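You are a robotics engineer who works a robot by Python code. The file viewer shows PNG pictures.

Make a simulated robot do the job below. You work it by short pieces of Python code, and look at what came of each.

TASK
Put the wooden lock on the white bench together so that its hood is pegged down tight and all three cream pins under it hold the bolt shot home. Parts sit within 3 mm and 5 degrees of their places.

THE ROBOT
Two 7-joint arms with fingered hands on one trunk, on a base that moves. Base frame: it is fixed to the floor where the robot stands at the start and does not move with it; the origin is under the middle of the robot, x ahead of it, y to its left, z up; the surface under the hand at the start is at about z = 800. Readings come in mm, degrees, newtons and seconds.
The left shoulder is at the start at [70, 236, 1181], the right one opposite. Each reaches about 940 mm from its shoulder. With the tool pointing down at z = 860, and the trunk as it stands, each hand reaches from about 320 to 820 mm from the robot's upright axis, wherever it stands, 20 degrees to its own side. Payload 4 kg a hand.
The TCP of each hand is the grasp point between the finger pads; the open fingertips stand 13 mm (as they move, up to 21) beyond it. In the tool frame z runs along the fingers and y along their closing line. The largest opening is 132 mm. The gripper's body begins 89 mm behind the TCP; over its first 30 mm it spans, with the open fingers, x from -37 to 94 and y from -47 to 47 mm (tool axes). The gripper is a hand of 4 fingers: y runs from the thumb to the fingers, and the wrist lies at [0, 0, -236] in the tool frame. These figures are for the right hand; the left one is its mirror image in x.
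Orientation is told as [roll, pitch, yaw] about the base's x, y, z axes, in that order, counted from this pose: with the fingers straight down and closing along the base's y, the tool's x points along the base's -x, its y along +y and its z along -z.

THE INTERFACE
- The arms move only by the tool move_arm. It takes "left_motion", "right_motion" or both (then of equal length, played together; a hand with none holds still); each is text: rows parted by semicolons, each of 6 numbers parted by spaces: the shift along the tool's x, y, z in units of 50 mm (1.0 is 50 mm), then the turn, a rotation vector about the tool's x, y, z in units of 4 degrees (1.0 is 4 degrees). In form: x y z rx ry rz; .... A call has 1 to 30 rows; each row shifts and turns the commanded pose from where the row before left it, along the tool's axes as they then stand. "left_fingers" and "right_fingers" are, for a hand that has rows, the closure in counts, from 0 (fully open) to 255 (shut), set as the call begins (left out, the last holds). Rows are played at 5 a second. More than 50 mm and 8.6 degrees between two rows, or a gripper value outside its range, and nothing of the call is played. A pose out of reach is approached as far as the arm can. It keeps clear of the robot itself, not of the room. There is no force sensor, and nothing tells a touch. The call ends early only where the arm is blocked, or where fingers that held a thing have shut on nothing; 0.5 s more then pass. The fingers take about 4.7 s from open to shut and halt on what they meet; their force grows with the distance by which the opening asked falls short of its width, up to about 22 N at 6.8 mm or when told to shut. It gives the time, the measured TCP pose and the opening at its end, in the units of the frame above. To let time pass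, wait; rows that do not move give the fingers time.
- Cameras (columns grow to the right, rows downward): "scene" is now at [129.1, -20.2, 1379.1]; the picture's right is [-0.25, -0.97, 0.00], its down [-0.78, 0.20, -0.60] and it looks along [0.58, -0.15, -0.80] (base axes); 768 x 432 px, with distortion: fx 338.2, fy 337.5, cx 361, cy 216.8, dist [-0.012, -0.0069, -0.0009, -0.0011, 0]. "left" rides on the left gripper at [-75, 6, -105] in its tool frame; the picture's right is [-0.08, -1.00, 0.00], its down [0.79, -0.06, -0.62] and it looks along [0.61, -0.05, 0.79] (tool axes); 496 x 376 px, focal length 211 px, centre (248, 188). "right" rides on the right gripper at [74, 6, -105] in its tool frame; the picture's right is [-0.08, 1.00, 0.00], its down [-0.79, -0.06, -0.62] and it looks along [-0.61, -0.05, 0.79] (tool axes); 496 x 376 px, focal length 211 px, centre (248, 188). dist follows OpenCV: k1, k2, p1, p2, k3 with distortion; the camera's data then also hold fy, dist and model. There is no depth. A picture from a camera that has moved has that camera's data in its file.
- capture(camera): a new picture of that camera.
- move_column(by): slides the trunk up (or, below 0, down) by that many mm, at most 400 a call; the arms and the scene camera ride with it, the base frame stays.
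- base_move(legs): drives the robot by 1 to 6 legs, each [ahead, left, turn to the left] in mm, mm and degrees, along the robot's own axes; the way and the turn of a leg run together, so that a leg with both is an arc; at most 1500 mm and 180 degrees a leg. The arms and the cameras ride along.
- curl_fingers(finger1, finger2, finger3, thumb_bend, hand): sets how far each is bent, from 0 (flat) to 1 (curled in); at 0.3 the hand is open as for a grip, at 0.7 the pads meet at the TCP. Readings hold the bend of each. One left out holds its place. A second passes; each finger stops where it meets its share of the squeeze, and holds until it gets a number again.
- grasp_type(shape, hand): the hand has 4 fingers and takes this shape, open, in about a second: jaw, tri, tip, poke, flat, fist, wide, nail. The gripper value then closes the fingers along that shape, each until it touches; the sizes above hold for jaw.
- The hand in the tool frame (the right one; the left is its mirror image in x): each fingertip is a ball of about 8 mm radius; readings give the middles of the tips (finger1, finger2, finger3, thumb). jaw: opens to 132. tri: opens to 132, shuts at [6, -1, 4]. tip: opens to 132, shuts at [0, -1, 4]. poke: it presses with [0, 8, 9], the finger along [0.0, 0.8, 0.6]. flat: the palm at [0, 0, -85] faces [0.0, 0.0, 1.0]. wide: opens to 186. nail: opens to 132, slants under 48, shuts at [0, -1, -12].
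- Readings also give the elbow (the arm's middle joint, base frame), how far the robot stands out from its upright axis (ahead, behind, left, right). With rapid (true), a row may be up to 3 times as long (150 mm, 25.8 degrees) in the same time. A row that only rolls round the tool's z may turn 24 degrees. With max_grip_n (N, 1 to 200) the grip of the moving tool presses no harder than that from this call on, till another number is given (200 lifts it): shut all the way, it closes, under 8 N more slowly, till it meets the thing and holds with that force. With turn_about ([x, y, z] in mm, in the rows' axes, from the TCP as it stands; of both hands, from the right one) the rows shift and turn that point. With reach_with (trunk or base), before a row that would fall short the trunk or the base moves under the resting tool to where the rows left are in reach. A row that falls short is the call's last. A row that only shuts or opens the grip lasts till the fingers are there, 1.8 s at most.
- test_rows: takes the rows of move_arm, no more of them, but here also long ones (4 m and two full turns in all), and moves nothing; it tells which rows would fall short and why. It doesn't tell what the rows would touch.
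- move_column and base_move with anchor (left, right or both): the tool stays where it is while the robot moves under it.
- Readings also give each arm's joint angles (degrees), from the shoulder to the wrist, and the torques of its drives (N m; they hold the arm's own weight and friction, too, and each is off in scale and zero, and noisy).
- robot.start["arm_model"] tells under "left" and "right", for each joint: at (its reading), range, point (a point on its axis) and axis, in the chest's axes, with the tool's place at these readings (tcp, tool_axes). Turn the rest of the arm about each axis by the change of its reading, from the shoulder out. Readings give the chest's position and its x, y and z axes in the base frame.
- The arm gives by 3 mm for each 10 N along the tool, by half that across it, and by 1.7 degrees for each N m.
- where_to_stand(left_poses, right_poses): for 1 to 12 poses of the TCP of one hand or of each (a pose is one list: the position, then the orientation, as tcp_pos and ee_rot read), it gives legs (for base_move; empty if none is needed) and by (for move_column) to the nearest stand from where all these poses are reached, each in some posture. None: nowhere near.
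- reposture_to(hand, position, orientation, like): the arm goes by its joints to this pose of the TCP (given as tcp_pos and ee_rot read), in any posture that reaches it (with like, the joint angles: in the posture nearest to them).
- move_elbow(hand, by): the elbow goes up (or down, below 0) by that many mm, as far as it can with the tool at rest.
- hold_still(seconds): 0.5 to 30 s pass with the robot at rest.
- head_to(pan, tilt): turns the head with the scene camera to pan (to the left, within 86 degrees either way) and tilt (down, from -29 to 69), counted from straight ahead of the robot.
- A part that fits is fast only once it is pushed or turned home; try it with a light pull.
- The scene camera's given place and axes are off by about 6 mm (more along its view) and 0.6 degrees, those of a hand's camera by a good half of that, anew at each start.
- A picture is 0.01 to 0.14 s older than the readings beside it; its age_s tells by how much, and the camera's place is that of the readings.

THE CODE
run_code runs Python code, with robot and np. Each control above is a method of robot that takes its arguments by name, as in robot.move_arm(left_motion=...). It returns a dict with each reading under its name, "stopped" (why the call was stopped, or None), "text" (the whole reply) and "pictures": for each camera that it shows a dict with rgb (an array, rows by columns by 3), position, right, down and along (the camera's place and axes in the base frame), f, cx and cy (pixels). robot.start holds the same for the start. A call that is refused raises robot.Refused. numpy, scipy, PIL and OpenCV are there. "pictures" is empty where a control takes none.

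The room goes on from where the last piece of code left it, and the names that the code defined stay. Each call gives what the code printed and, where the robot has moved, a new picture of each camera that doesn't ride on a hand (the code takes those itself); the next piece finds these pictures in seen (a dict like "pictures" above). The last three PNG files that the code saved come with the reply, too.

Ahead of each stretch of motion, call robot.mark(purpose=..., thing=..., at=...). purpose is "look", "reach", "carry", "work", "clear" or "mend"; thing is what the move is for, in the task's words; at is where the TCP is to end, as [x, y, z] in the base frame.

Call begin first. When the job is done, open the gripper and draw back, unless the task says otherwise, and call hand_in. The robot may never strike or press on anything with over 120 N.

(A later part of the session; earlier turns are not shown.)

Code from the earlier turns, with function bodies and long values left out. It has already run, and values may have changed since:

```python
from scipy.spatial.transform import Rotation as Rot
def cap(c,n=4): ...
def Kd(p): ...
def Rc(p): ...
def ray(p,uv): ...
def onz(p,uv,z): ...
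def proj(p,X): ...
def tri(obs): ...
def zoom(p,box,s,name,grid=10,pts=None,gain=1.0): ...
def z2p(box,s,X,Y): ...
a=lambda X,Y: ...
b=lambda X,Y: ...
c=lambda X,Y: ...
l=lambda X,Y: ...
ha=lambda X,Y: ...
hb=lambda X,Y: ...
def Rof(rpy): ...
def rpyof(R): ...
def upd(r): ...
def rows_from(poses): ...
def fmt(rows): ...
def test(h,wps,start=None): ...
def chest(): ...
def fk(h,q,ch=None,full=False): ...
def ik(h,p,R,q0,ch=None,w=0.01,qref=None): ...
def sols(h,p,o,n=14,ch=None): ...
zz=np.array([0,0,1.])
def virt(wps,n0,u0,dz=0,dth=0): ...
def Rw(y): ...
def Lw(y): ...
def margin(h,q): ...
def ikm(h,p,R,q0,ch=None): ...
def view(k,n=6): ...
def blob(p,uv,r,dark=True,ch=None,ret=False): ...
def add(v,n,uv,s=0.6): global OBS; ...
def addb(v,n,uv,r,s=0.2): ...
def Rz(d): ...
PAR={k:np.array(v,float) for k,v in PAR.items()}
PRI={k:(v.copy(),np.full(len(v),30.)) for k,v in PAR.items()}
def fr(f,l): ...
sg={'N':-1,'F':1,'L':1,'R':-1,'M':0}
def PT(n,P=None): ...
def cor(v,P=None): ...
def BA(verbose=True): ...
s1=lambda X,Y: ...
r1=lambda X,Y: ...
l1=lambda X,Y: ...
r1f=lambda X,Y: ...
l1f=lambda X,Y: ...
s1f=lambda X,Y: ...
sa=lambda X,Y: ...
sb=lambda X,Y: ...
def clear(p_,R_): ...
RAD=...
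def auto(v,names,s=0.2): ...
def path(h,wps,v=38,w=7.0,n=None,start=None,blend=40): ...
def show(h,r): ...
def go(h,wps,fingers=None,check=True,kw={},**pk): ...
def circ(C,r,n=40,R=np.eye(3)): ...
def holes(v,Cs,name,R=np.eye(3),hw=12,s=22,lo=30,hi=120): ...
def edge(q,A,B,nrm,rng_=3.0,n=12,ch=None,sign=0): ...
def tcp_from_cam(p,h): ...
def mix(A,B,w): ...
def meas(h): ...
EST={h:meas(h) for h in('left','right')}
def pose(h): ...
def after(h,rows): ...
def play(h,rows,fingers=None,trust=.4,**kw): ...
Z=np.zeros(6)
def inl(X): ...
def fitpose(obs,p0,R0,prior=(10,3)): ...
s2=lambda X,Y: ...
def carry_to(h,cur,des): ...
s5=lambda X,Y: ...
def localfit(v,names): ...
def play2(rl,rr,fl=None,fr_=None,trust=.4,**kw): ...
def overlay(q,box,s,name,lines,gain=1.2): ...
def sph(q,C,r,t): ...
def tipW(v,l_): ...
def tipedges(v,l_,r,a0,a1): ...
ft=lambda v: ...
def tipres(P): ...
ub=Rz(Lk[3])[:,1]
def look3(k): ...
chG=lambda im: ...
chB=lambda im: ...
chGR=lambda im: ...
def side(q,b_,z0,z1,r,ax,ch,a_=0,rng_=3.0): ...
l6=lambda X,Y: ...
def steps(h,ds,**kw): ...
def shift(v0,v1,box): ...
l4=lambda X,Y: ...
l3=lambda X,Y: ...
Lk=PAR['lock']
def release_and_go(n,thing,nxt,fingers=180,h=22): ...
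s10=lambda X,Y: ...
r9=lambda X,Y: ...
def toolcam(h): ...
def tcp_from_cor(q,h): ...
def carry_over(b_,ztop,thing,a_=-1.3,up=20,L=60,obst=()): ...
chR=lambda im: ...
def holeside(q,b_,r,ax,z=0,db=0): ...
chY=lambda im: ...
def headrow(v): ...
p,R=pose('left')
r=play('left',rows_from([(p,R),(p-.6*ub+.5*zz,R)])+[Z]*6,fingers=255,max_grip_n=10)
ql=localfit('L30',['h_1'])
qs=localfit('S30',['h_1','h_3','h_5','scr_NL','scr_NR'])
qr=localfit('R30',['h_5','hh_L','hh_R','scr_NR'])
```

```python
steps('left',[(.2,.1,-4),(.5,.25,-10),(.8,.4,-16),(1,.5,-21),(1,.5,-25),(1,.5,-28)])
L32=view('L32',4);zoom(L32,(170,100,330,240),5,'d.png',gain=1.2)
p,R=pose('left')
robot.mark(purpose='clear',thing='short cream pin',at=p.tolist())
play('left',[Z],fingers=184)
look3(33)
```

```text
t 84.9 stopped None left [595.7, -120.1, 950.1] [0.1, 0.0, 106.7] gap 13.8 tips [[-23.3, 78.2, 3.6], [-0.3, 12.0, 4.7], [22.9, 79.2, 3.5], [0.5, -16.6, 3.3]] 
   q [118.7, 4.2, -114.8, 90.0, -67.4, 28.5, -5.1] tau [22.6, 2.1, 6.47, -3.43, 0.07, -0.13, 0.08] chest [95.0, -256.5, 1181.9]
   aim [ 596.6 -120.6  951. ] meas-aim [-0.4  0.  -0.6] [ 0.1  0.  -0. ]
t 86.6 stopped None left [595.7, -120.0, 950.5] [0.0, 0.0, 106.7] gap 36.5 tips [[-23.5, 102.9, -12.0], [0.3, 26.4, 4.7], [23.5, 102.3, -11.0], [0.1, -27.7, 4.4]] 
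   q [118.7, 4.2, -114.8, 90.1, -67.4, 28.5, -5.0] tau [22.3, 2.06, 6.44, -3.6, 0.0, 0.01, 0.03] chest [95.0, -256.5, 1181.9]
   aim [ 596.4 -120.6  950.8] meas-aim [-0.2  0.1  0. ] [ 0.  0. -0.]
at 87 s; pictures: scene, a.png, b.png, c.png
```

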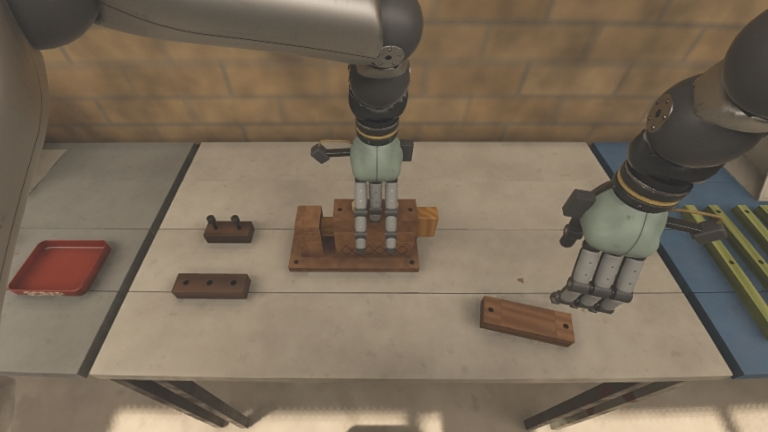

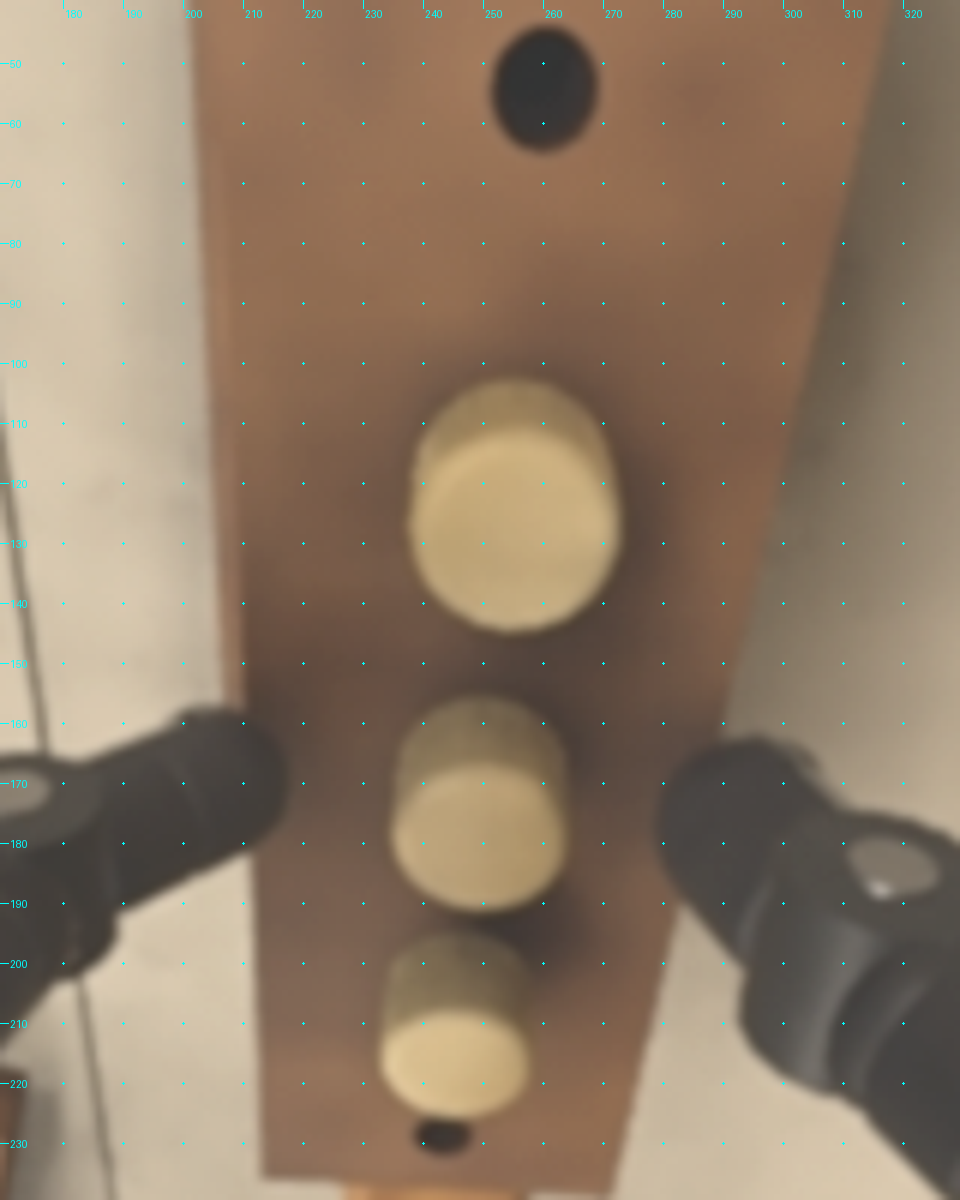

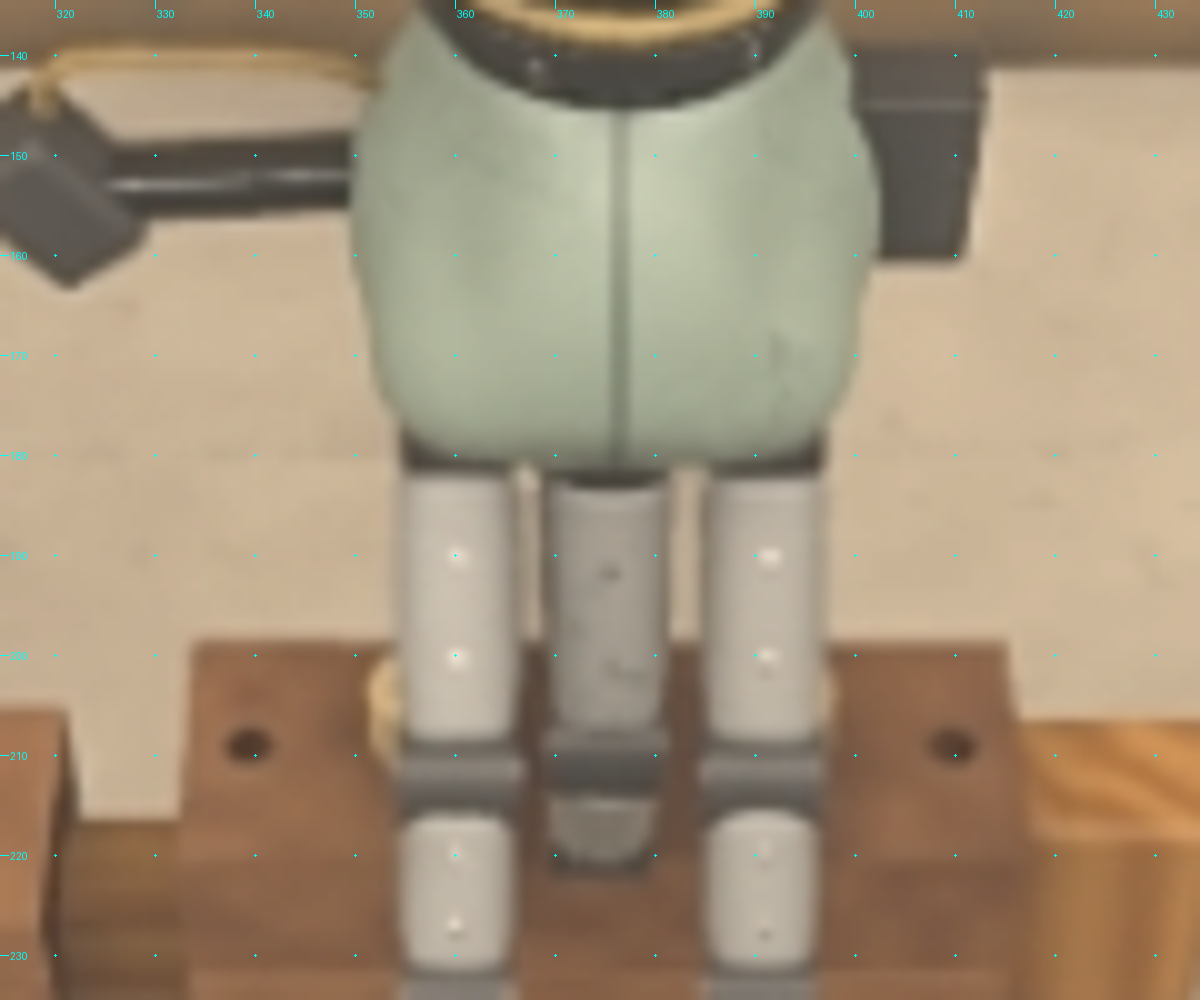

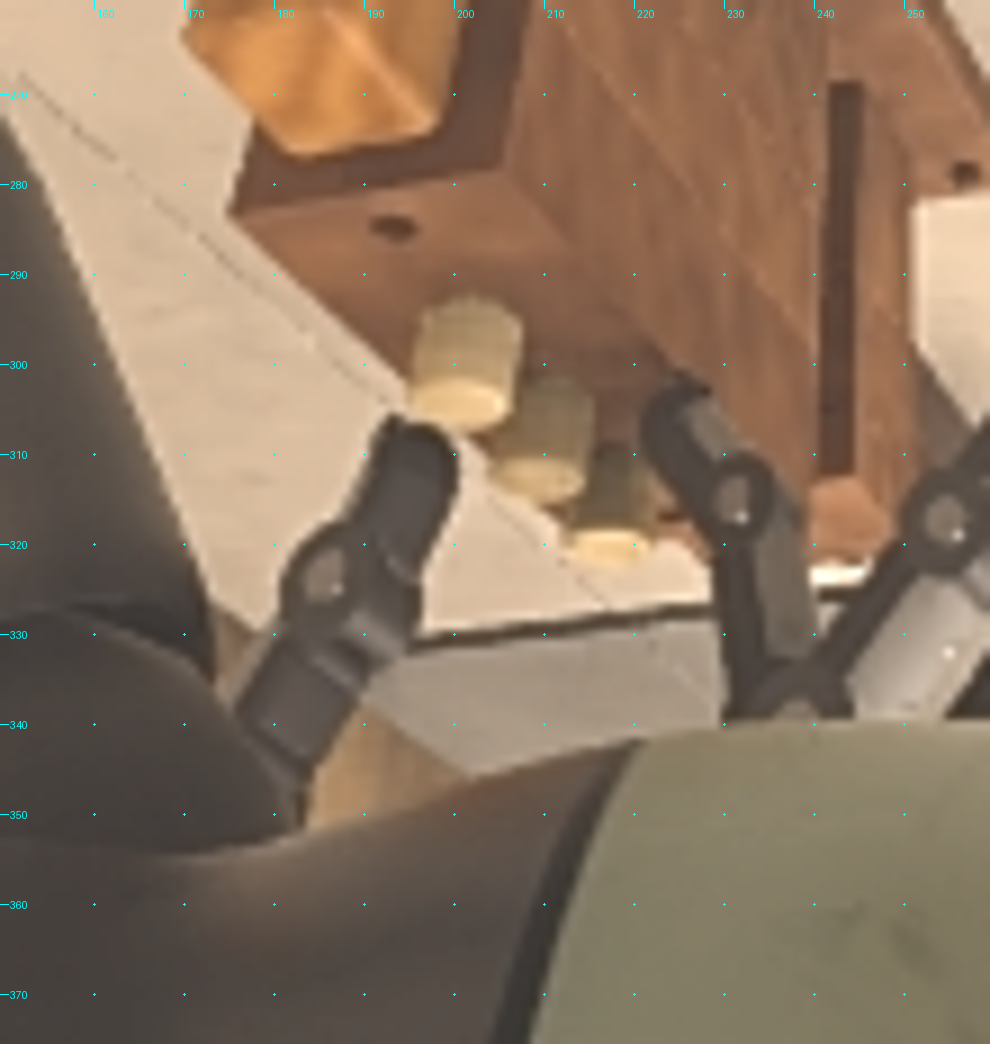

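```python
auto('L33',['h_1'],.25);auto('L31',['h_1','h_5'],.25)
for n,xy in dict(top_NR=(288,1041),top_FR=(603,1059)).items(): add('L31',n,l6(*xy),.5)
BA();Lk=PAR['lock'];RL=Rof([0,0,90+Lk[3]]);ub=Rz(Lk[3])[:,1];ua=Rz(Lk[3])[:,0]
Hd=PAR['hood'].copy();RH=Rof([0,0,90+Hd[3]])
p,R=pose('left');X=PT('peg_R');l_=inl(X)
rl=path('left',[(p+[0,0,36]+2*ub,RL),(fr(Lk,[l_[0]*.7,215,inl(p)[2]+24]),RL),(X+[0,0,75]-6*ub,RL),(X-1.3*ua+[0,0,22],RL)],v=34,blend=40)
EST['right']=mix(EST['right'],meas('right'),.5)
tp=fr(Hd,[-.8,0,-8])
rr=path('right',[(tp+[0,0,45],RH),(tp,RH)],n=len(rl))
robot.mark(purpose='reach',thing='hood',at=tp.tolist())
play2(rl,rr)
R34=view('R34',8);L34=view('L34',10);S34=view('S34',10)
zoom(R34,(0,0,496,376),3,'a.png',grid=0);zoom(S34,(315,165,445,255),10,'b.png',gain=1.4);zoom(L34,(0,0,496,376),3,'c.png',grid=0,gain=1.3)
```

```text
cost 109.4 n 369
lock [598.36, -120.98, 935.31, 16.69] +- [0.2, 0.2, 0.5, 0.1]
ld [31.99, 62.89, 74.82, 25.83] +- [0.1, 0.1, 0.1, 0.1]
scr [37.86, -74.97, 154.6, -116.09] +- [0.1, 0.1, 0.2, 0.2]
keep [100.01, 144.68, -18.46] +- [0.3, 0.4, 0.4]
chn [12.33, -33.97, -64.6] +- [0.2, 0.4, 1.0]
table [800.93] +- [0.6]
hood [525.17, -421.12, 827.22, 2.93] +- [0.3, 0.3, 0.5, 0.1]
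hd [74.63, 25.73] +- [0.2, 0.2]
bolt [746.65, -228.97, 830.33, 25.21] +- [0.3, 0.3, 0.6, 0.1]
bd [11.8, -76.27, -113.79, 13.14, 25.95, 123.11] +- [0.5, 0.6, 0.5, 0.4, 0.6, 0.7]
prack [423.31, 149.8, 827.82, 16.72] +- [0.4, 0.4, 0.7, 0.1]
pr [45.1, 66.52, 19.83, 43.15, 50.44, 35.59] +- [0.2, 0.2, 0.1, 0.6, 0.6, 0.5]
grack [547.31, 186.98, 828.25, 16.93] +- [0.5, 0.4, 0.8, 0.2]
gr [24.78, 46.45, 19.51, 34.39] +- [0.4, 0.2, 0.3, 0.9]
spot [616.57, -417.17] +- [0.5, 0.5]
c_scene [-2.2, -1.75, -11.81, -0.23, -0.42, 0.1] +- [0.8, 0.9, 0.7, 0.1, 0.1, 0.0]
c_left [0.66, 0.17, 2.29, -0.01, -0.21, -0.25] +- [0.3, 0.3, 0.5, 0.1, 0.1, 0.1]
c_right [0.33, -1.75, 0.6, 0.04, -0.21, -0.08] +- [0.3, 0.3, 0.5, 0.1, 0.1, 0.1]
stand0 [0.01, 1.26, -0.03] +- [0.6, 0.7, 0.1]
tipr [7.68, 9.2] +- [0.3, 0.3]
t 90.5 stopped None left [553.0, 162.6, 884.9] [0.0, 0.0, 106.7] gap 36.5 tips [[-23.2, 101.2, -10.9], [0.3, 26.4, 4.7], [23.1, 101.9, -11.9], [0.1, -27.7, 4.4]] 
   q [115.6, 37.6, -127.0, 95.3, -67.4, 17.9, -35.5] tau [21.89, -3.23, 7.11, -2.41, -0.14, 0.0, 0.09] chest [95.5, -255.9, 1181.2]
   aim [553.3 162.9 884.6] meas-aim [-0.3 -0.5 -0.5] [0. 0. 0.]
t 90.5 stopped None right [523.4, -421.2, 818.1] [-0.2, 0.4, 93.0] gap 79.2 tips [[23.1, 48.6, 6.1], [-0.9, 47.6, 6.3], [-22.7, 47.7, 5.0], [0.3, -50.1, 4.2]] 
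   q [111.3, 60.2, -126.9, 134.7, -70.1, -5.3, -5.7] tau [11.96, -5.87, 6.15, -0.27, -0.05, -0.06, -0.01] chest [95.5, -255.9, 1181.2]
   aim [ 524.4 -421.2  819.2] meas-aim [-0.5 -0.2 -0.5] [-0.2  0.3  0.1]
at 91 s; pictures: scene, a.png, b.png, c.png
```

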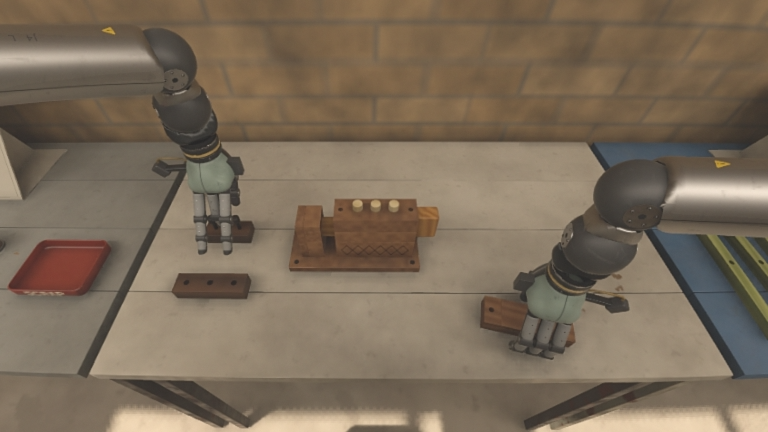

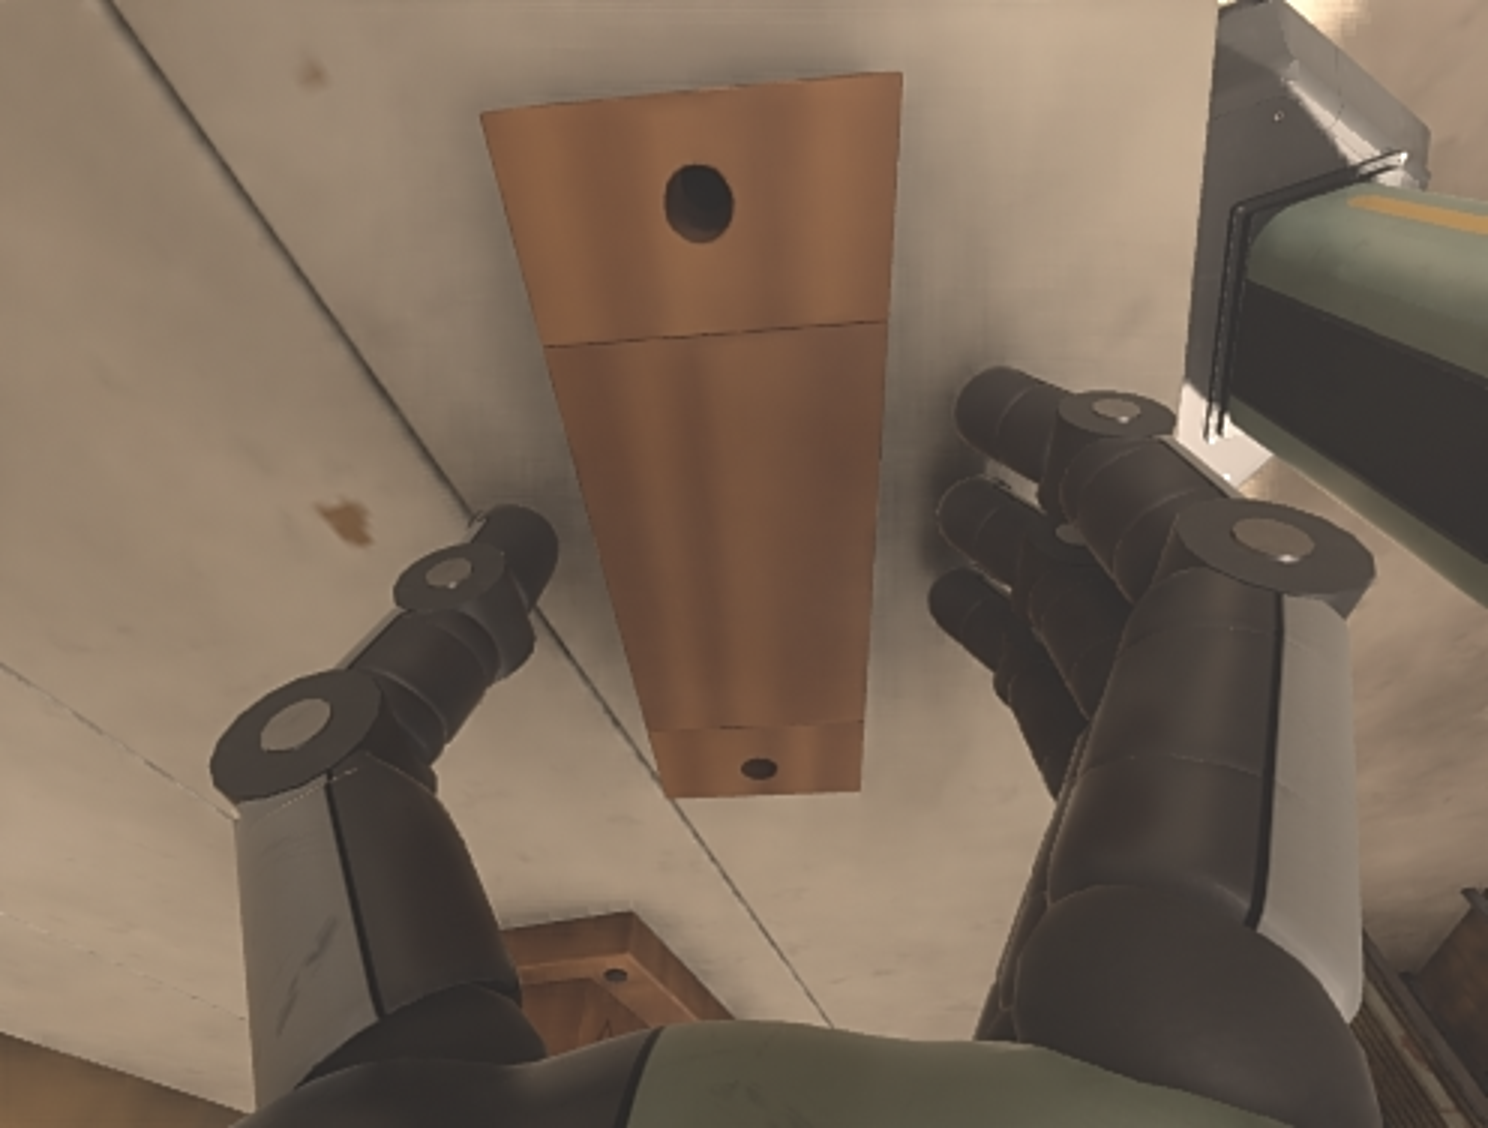

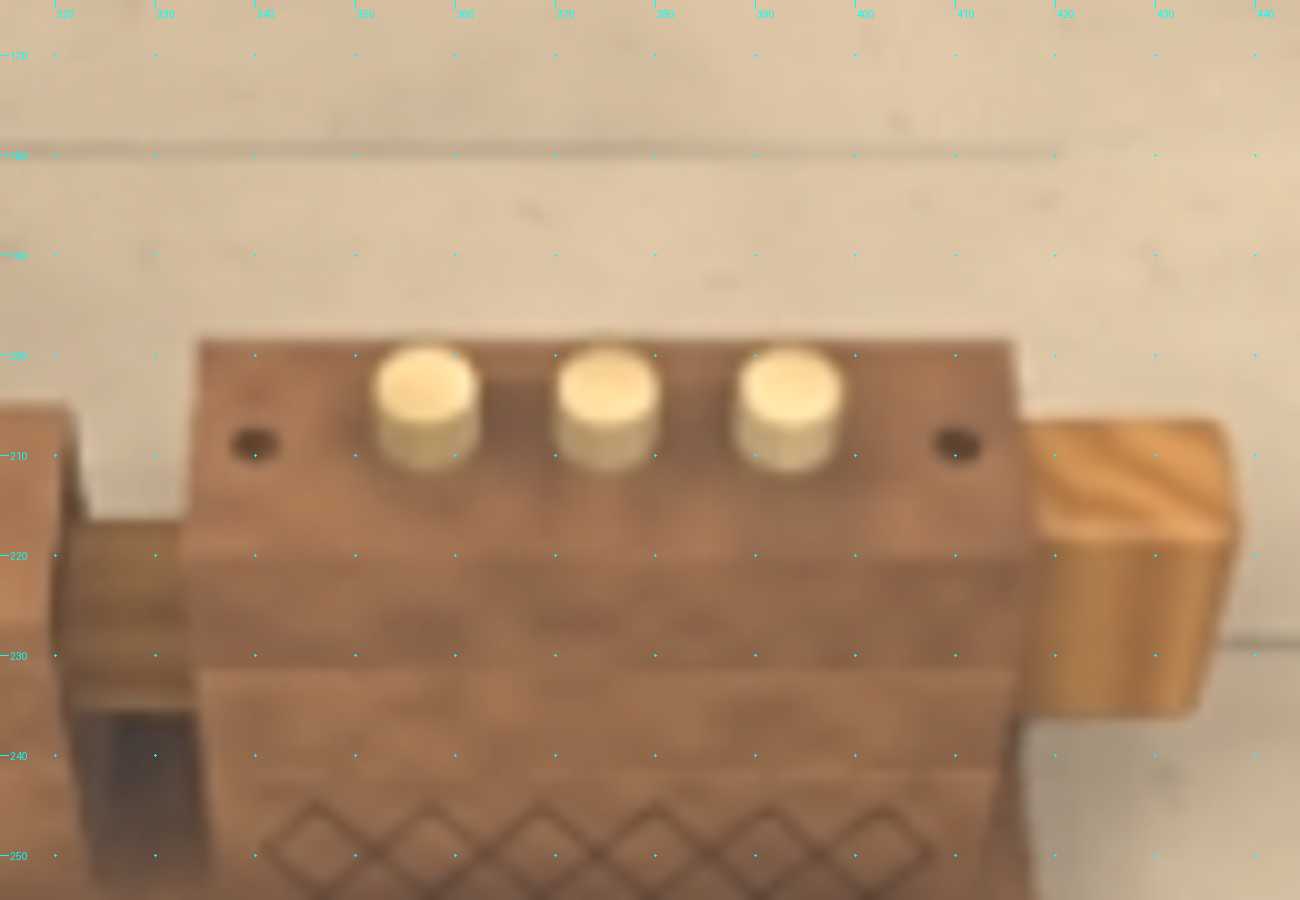

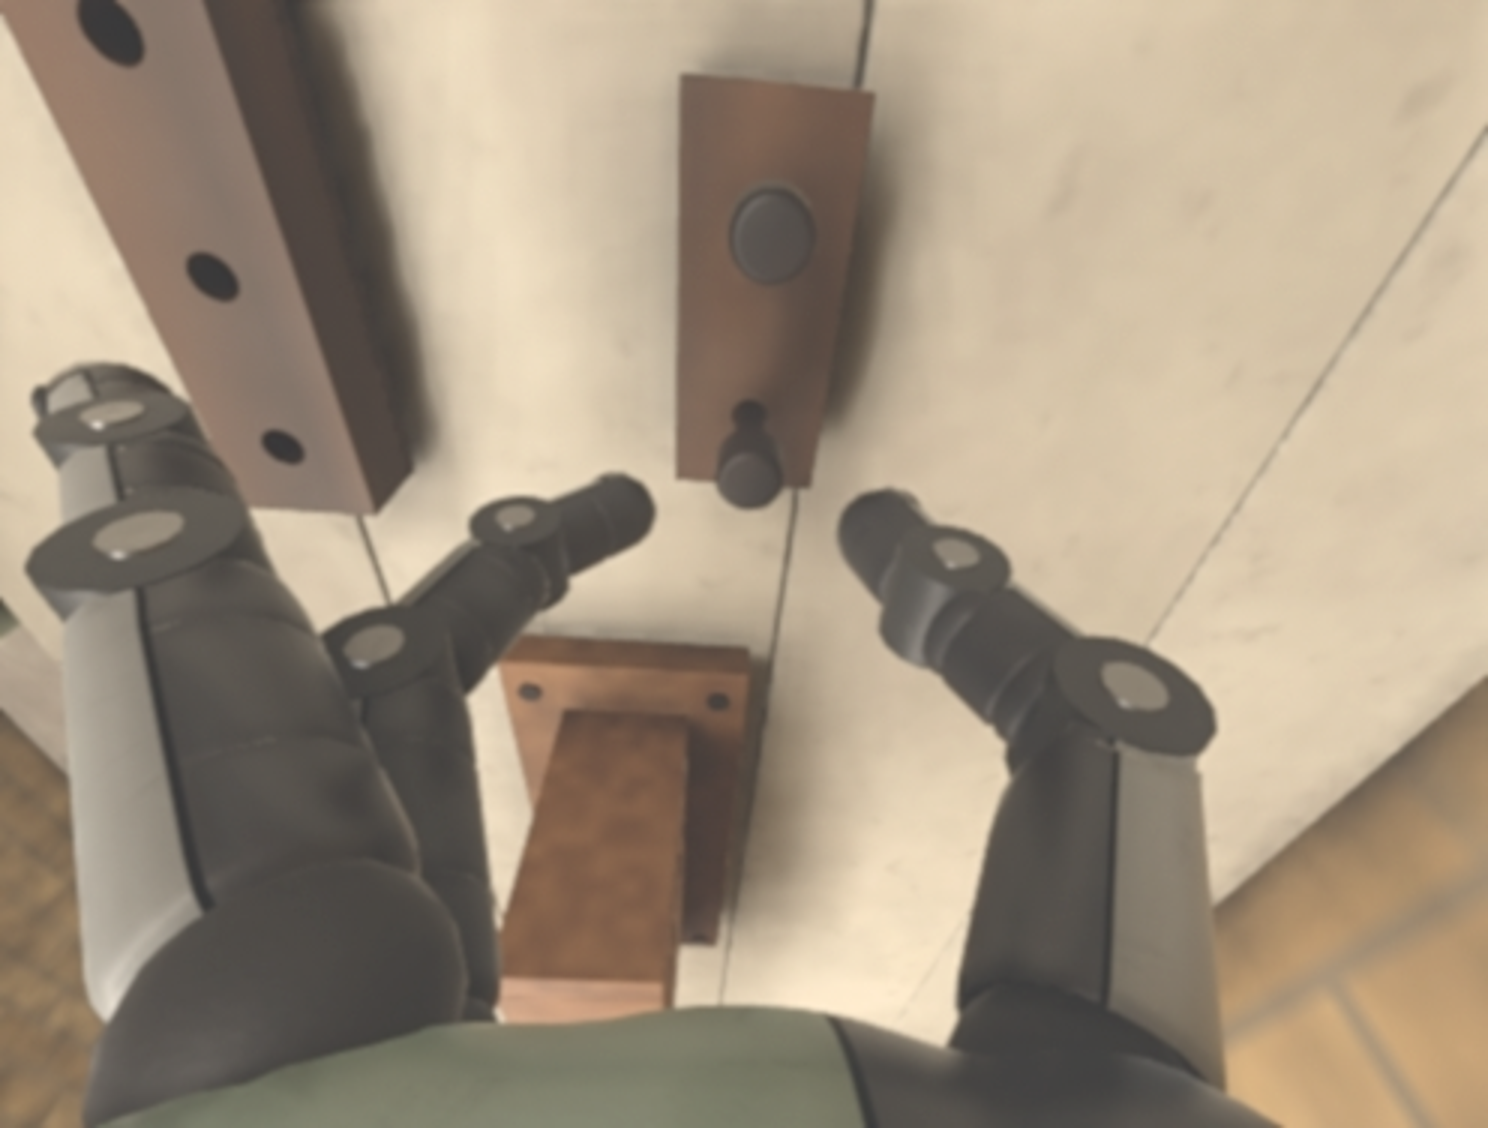

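```python
auto('R34',['hh_L','hh_R','scr_NR'],.3)
for n,xy in dict(hood_FRt=(480,113),hood_NRt=(903,71),hood_FLt=(666,798),hood_NLt=(860,791)).items(): add('R34',n,r1f(*xy),.4)
auto('L34',['scr_NL','scr_FL'],.25)
for n,xy in dict(grack_NLt=(680,72),grack_FLt=(875,91),grack_NRt=(675,479),grack_FRt=(811,488),peg_L=(772,235),peg_R=(749,480),prack_FRt=(376,516),prack_FRb=(414,468)).items(): add('L34',n,r1f(*xy),.45)
BA(0);Lk=PAR['lock'];print(Lk,PAR['hood'],PAR['hd'],PAR['table'],PAR['grack'],PAR['gr'],PAR['ld'])
r=play('right',[Z],fingers=255,max_grip_n=16)
assert 45<r['right_finger_gap']<54
p,R=pose('right');tp=fr(Lk,[-.8,0,45])
robot.mark(purpose='carry',thing='hood',at=fr(Lk,[-.8,0,18]).tolist())
go('right',[(p+[0,0,50],R),(fr(Lk,[-115,-205,52]),Rof([0,0,98])),(fr(Lk,[-10,-20,54]),RL),(tp,RL)],v=30,blend=50)
R35=view('R35',10);S35=view('S35',12)
zoom(R35,(0,0,496,376),3,'a.png',grid=0,gain=1.2);zoom(S35,(305,150,445,275),9,'b.png',gain=1.4)
```

```text
cost 114.9 n 386
[ 598.3 -120.9  935.3   16.7] [ 525.3 -421.   827.2    2.9] [74.6 25.7] [800.9] [547.1 187.  828.3  16.9] [25.  46.4 19.6 34.2] [32.  62.9 74.8 25.8]
t 92.7 stopped None right [523.5, -421.2, 817.7] [-0.1, 0.4, 93.0] gap 47.2 tips [[22.6, 30.7, 4.8], [0.7, 30.0, 5.1], [-22.1, 30.1, 4.9], [-0.4, -33.5, 3.2]] 
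   q [111.2, 60.2, -126.9, 134.7, -70.0, -5.4, -5.8] tau [12.07, -5.0, 6.19, 0.22, 0.05, -0.04, -0.06] chest [95.6, -255.9, 1181.1]
   aim [ 524.2 -421.3  819. ] meas-aim [-0.2 -0.1 -0.7] [-0.   0.2  0. ]
t 97.2 stopped None right [598.4, -121.5, 978.8] [0.0, -0.1, 106.4] gap 47.1 tips [[22.6, 30.7, 4.8], [0.7, 30.0, 5.1], [-22.1, 30.1, 4.9], [-0.9, -35.5, 3.3]] 
   q [122.5, 9.8, -115.0, 94.2, -68.5, 30.3, -6.2] tau [19.95, 1.05, 6.64, -4.62, 0.05, -0.11, -0.09] chest [95.6, -254.2, 1180.5]
   aim [ 597.6 -121.2  980.3] meas-aim [ 1.  -0.6 -0.9] [-0.1 -0.1 -0.3]
at 97 s; pictures: scene, a.png, b.png
```

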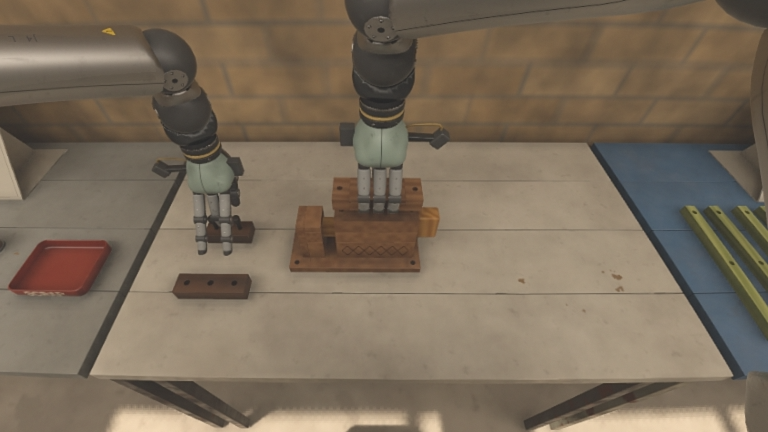

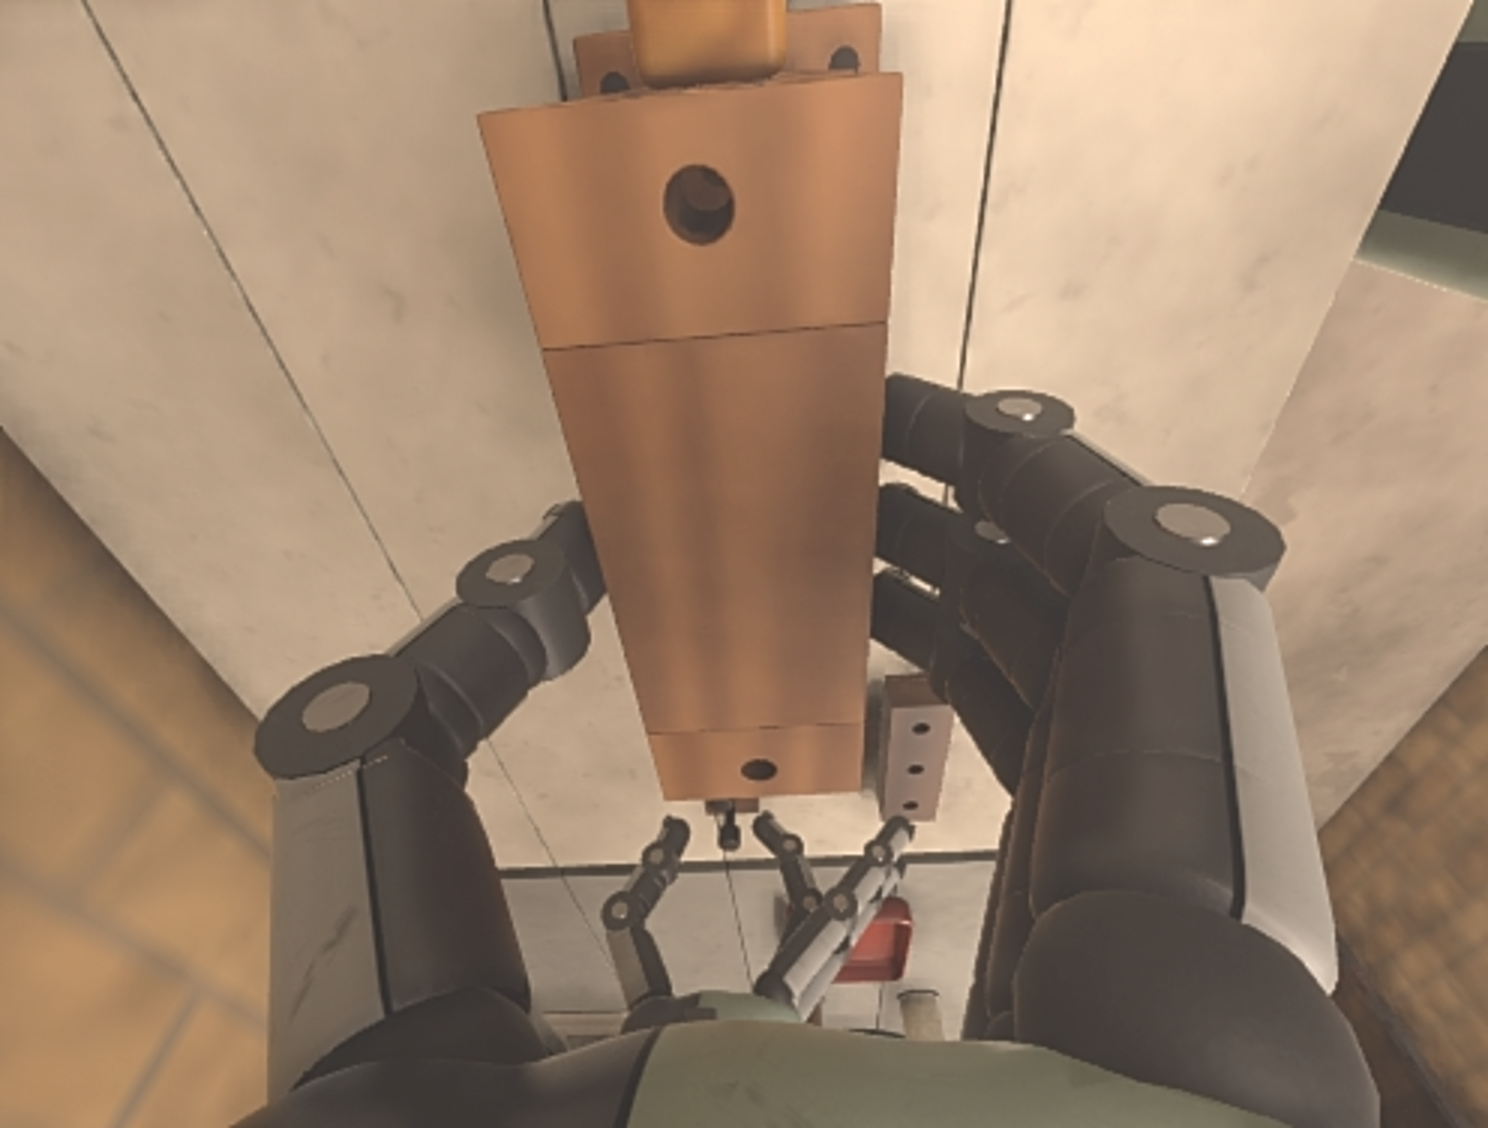

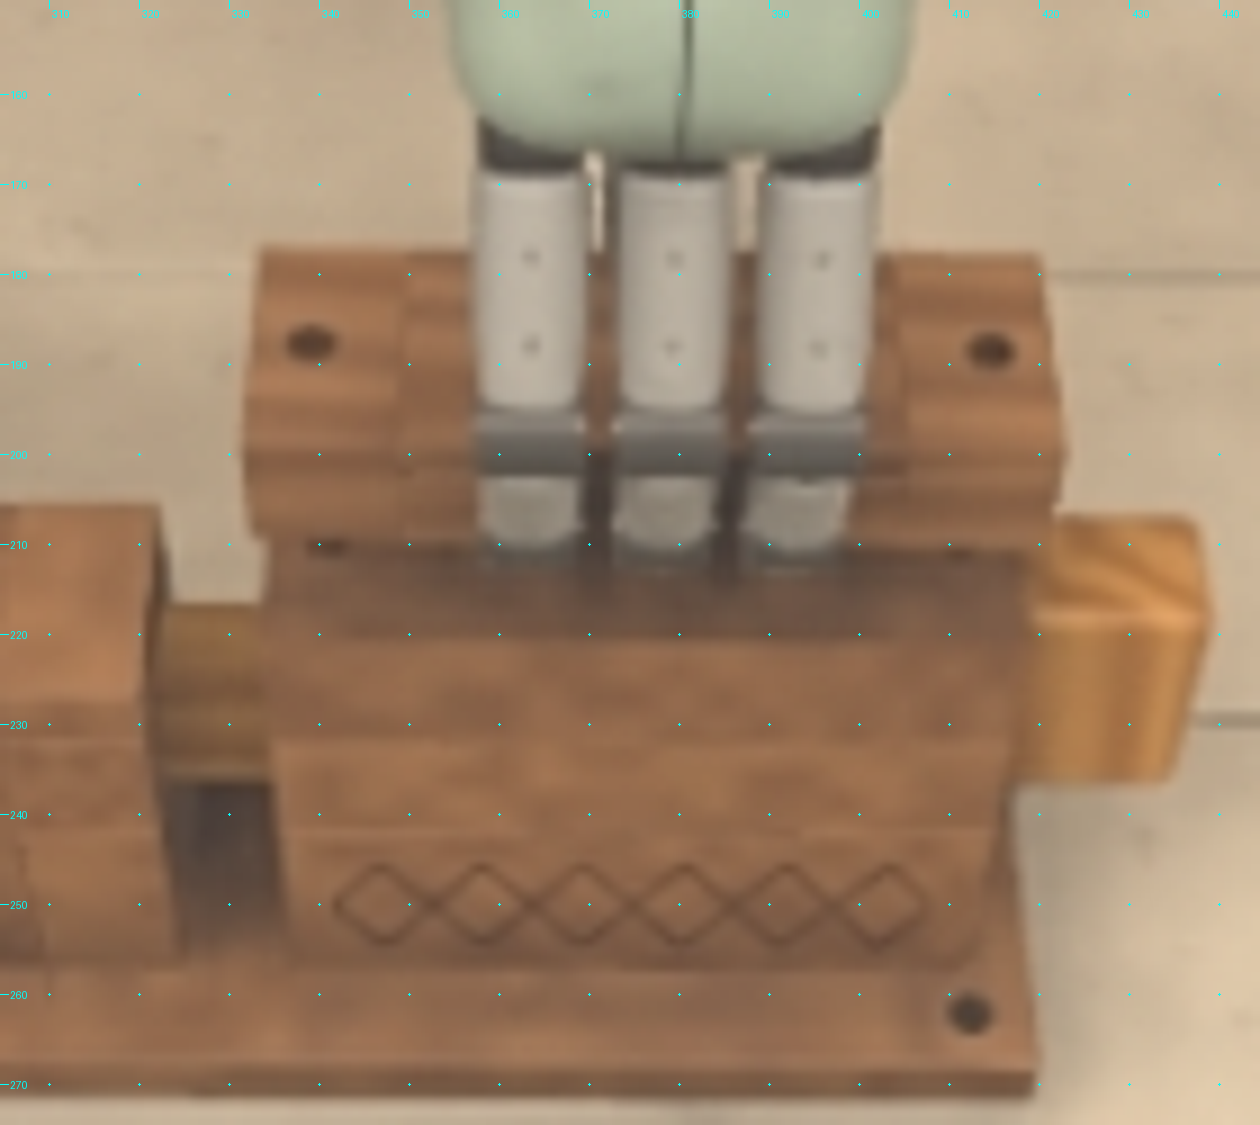

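```python
_PT=PT
def PT(n,P=None):
    P=P or PAR; k,_,s=n.partition('_')
    if k=='ph': return fr(P['prack'],[0,sg[s]*P['pr'][0],0])
    if k=='base': return fr(P['lock'],[sg[s[0]]*P['bs'][0],P['bs'][1],P['scr'][3] if s[2]=='t' else P['table'][0]-P['lock'][2]])
    return _PT(n,P)
PAR['bs']=np.array([48.,-85]);PRI['bs']=(PAR['bs'].copy(),np.array([10.,10]))
PH=['ph_L','ph_M','ph_R']
for k in PH: RAD[k]=5.4
auto('S34',['h_1','h_5','scr_NL','scr_NR']+PH);auto('S35',['scr_NL','scr_NR']+PH);auto('R35',PH);auto('L34',['ph_M','ph_R'],.3);auto('L28',['ph_M'],.3);auto('L23',['ph_M'],.3)
r6=lambda X,Y:z2p((215,225),10,X,Y)
for v,f_,d in[('R35',r1f,dict(base_FRt=(573,38),base_NRt=(880,3))),('R6',r6,dict(base_NRb=(770,46),base_NRt=(786,138),base_FRb=(60,75))),('R34',r1f,dict(base_NRb=(634,911))),('R1',r1,dict(base_NRb=(727,160),base_FRb=(641,530))),('S1',s1,dict(base_NRb=(972,678),base_NRt=(979,651))),('R0',b,dict(base_NRt=(348,380)))]:
    for n,xy in d.items(): add(v,n,f_(*xy),.5)
BA(0);Lk=PAR['lock'];print(Lk,PAR['bs'])
def hoodpose(vr,vs,z):
    q=cor(vr);qs=cor(vs);pg=PAR['ld'][1];L_,W_=PAR['hd']
    ob=[(q,[0,-pg,0],blob(q,r1f(699,204),12),.3),(q,[0,pg,0],blob(q,r1f(758,770),4.6),.2)]
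    ob+=[(q,l_,r1f(*xy),.4) for l_,xy in[([W_,-L_,0],(477,115)),([-W_,-L_,0],(903,72)),([W_,L_,0],(666,800)),([-W_,L_,0],(860,792))]]
    ob+=[(qs,[0,s*pg,0],blob(qs,proj(qs,fr(Lk,[0,s*pg,z]))[0],2.4),.15) for s in(1,-1)]
    ph,Rh=fitpose(ob,fr(Lk,[0,0,z]),Rz(Lk[3]))
    print(np.round(inl(ph),2).tolist(),np.round(Rot.from_matrix(Rz(Lk[3]).T@Rh).as_rotvec(degrees=True),2).tolist());return ph,Rh
ph,Rh=hoodpose('R35','S35',53)
print(inl(pose('right')[0]),rpyof(pose('right')[1]))
```

```text
cost 131.4 n 416
  big R6 base_NRt [0.2 1.3]
  big R0 base_NRt [0.9 1.5]
[ 598.3 -120.9  935.3   16.7] [ 49.4 -89.4]
  res [-0.3 -0.2  0.6 -0.8  0.8 -0.6 -0.1  0.7  0.2  0.3  0.5 -0.3  0.3 -1.5
 -0.8 -1.1  0.1  0.   0.1  0.1 -0.1 -0.1] sd [0.1 0.1 0.1 0.1 0.5 0.1]
[1.31, -0.39, 53.55] [0.37, -0.4, -0.41]
[-0.5 -0.3 44.6] [ -0.   -0.1 106.6]
at 97 s; pictures: none, as the robot has not moved
```

```python
tp,tR=carry_to('right',(ph,Rh),(fr(Lk,[0,0,47]),Rz(Lk[3])@Rot.from_rotvec([0,-.1,0],degrees=True).as_matrix()))
go('right',[(tp,tR),(tp-18*zz,tR)],v=6,blend=2)
R36=view('R36',12);S36=view('S36',14)
zoom(R36,(140,0,320,130),8,'a.png',grid=0,gain=1.7);zoom(S36,(305,150,445,275),9,'b.png',gain=1.4)
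localfit('S36',['scr_NL','scr_NR']+PH);localfit('R36',PH)
ph,Rh=hoodpose('R36','S36',29)
```

```text
t 98.9 stopped None right [597.2, -122.9, 955.8] [0.2, 0.5, 106.9] gap 47.1 tips [[22.6, 30.7, 4.8], [0.7, 30.0, 5.1], [-22.1, 30.1, 4.9], [-0.9, -35.5, 3.3]] 
   q [120.2, 9.2, -115.9, 94.4, -67.6, 28.0, -6.1] tau [19.53, 0.06, 6.69, -4.54, 0.05, -0.01, -0.1] chest [95.5, -254.1, 1180.5]
   aim [ 596.6 -121.5  955.4] meas-aim [ 1.6 -1.2  0.6] [-0.1  0.2 -0.1]
  localfit S36 [0.03, 0.02, 0.0, -0.0, 0.0, 0.01] maxres 0.3
  localfit R36 [0.54, -0.12, -0.1, 0.01, 0.08, -0.03] maxres 1.1
  res [ 0.1 -0.4  0.9 -1.2  1.9 -0.4 -0.9  0.9  0.4  0.4  0.6 -0.8  0.9 -2.9
 -0.7 -2.7  0.1 -0.   0.  -0.  -0.1  0.1] sd [0.1 0.1 0.2 0.1 0.5 0.1]
[1.13, -0.78, 29.3] [-0.09, -0.34, 0.29]
at 99 s; pictures: scene, a.png, b.png
```

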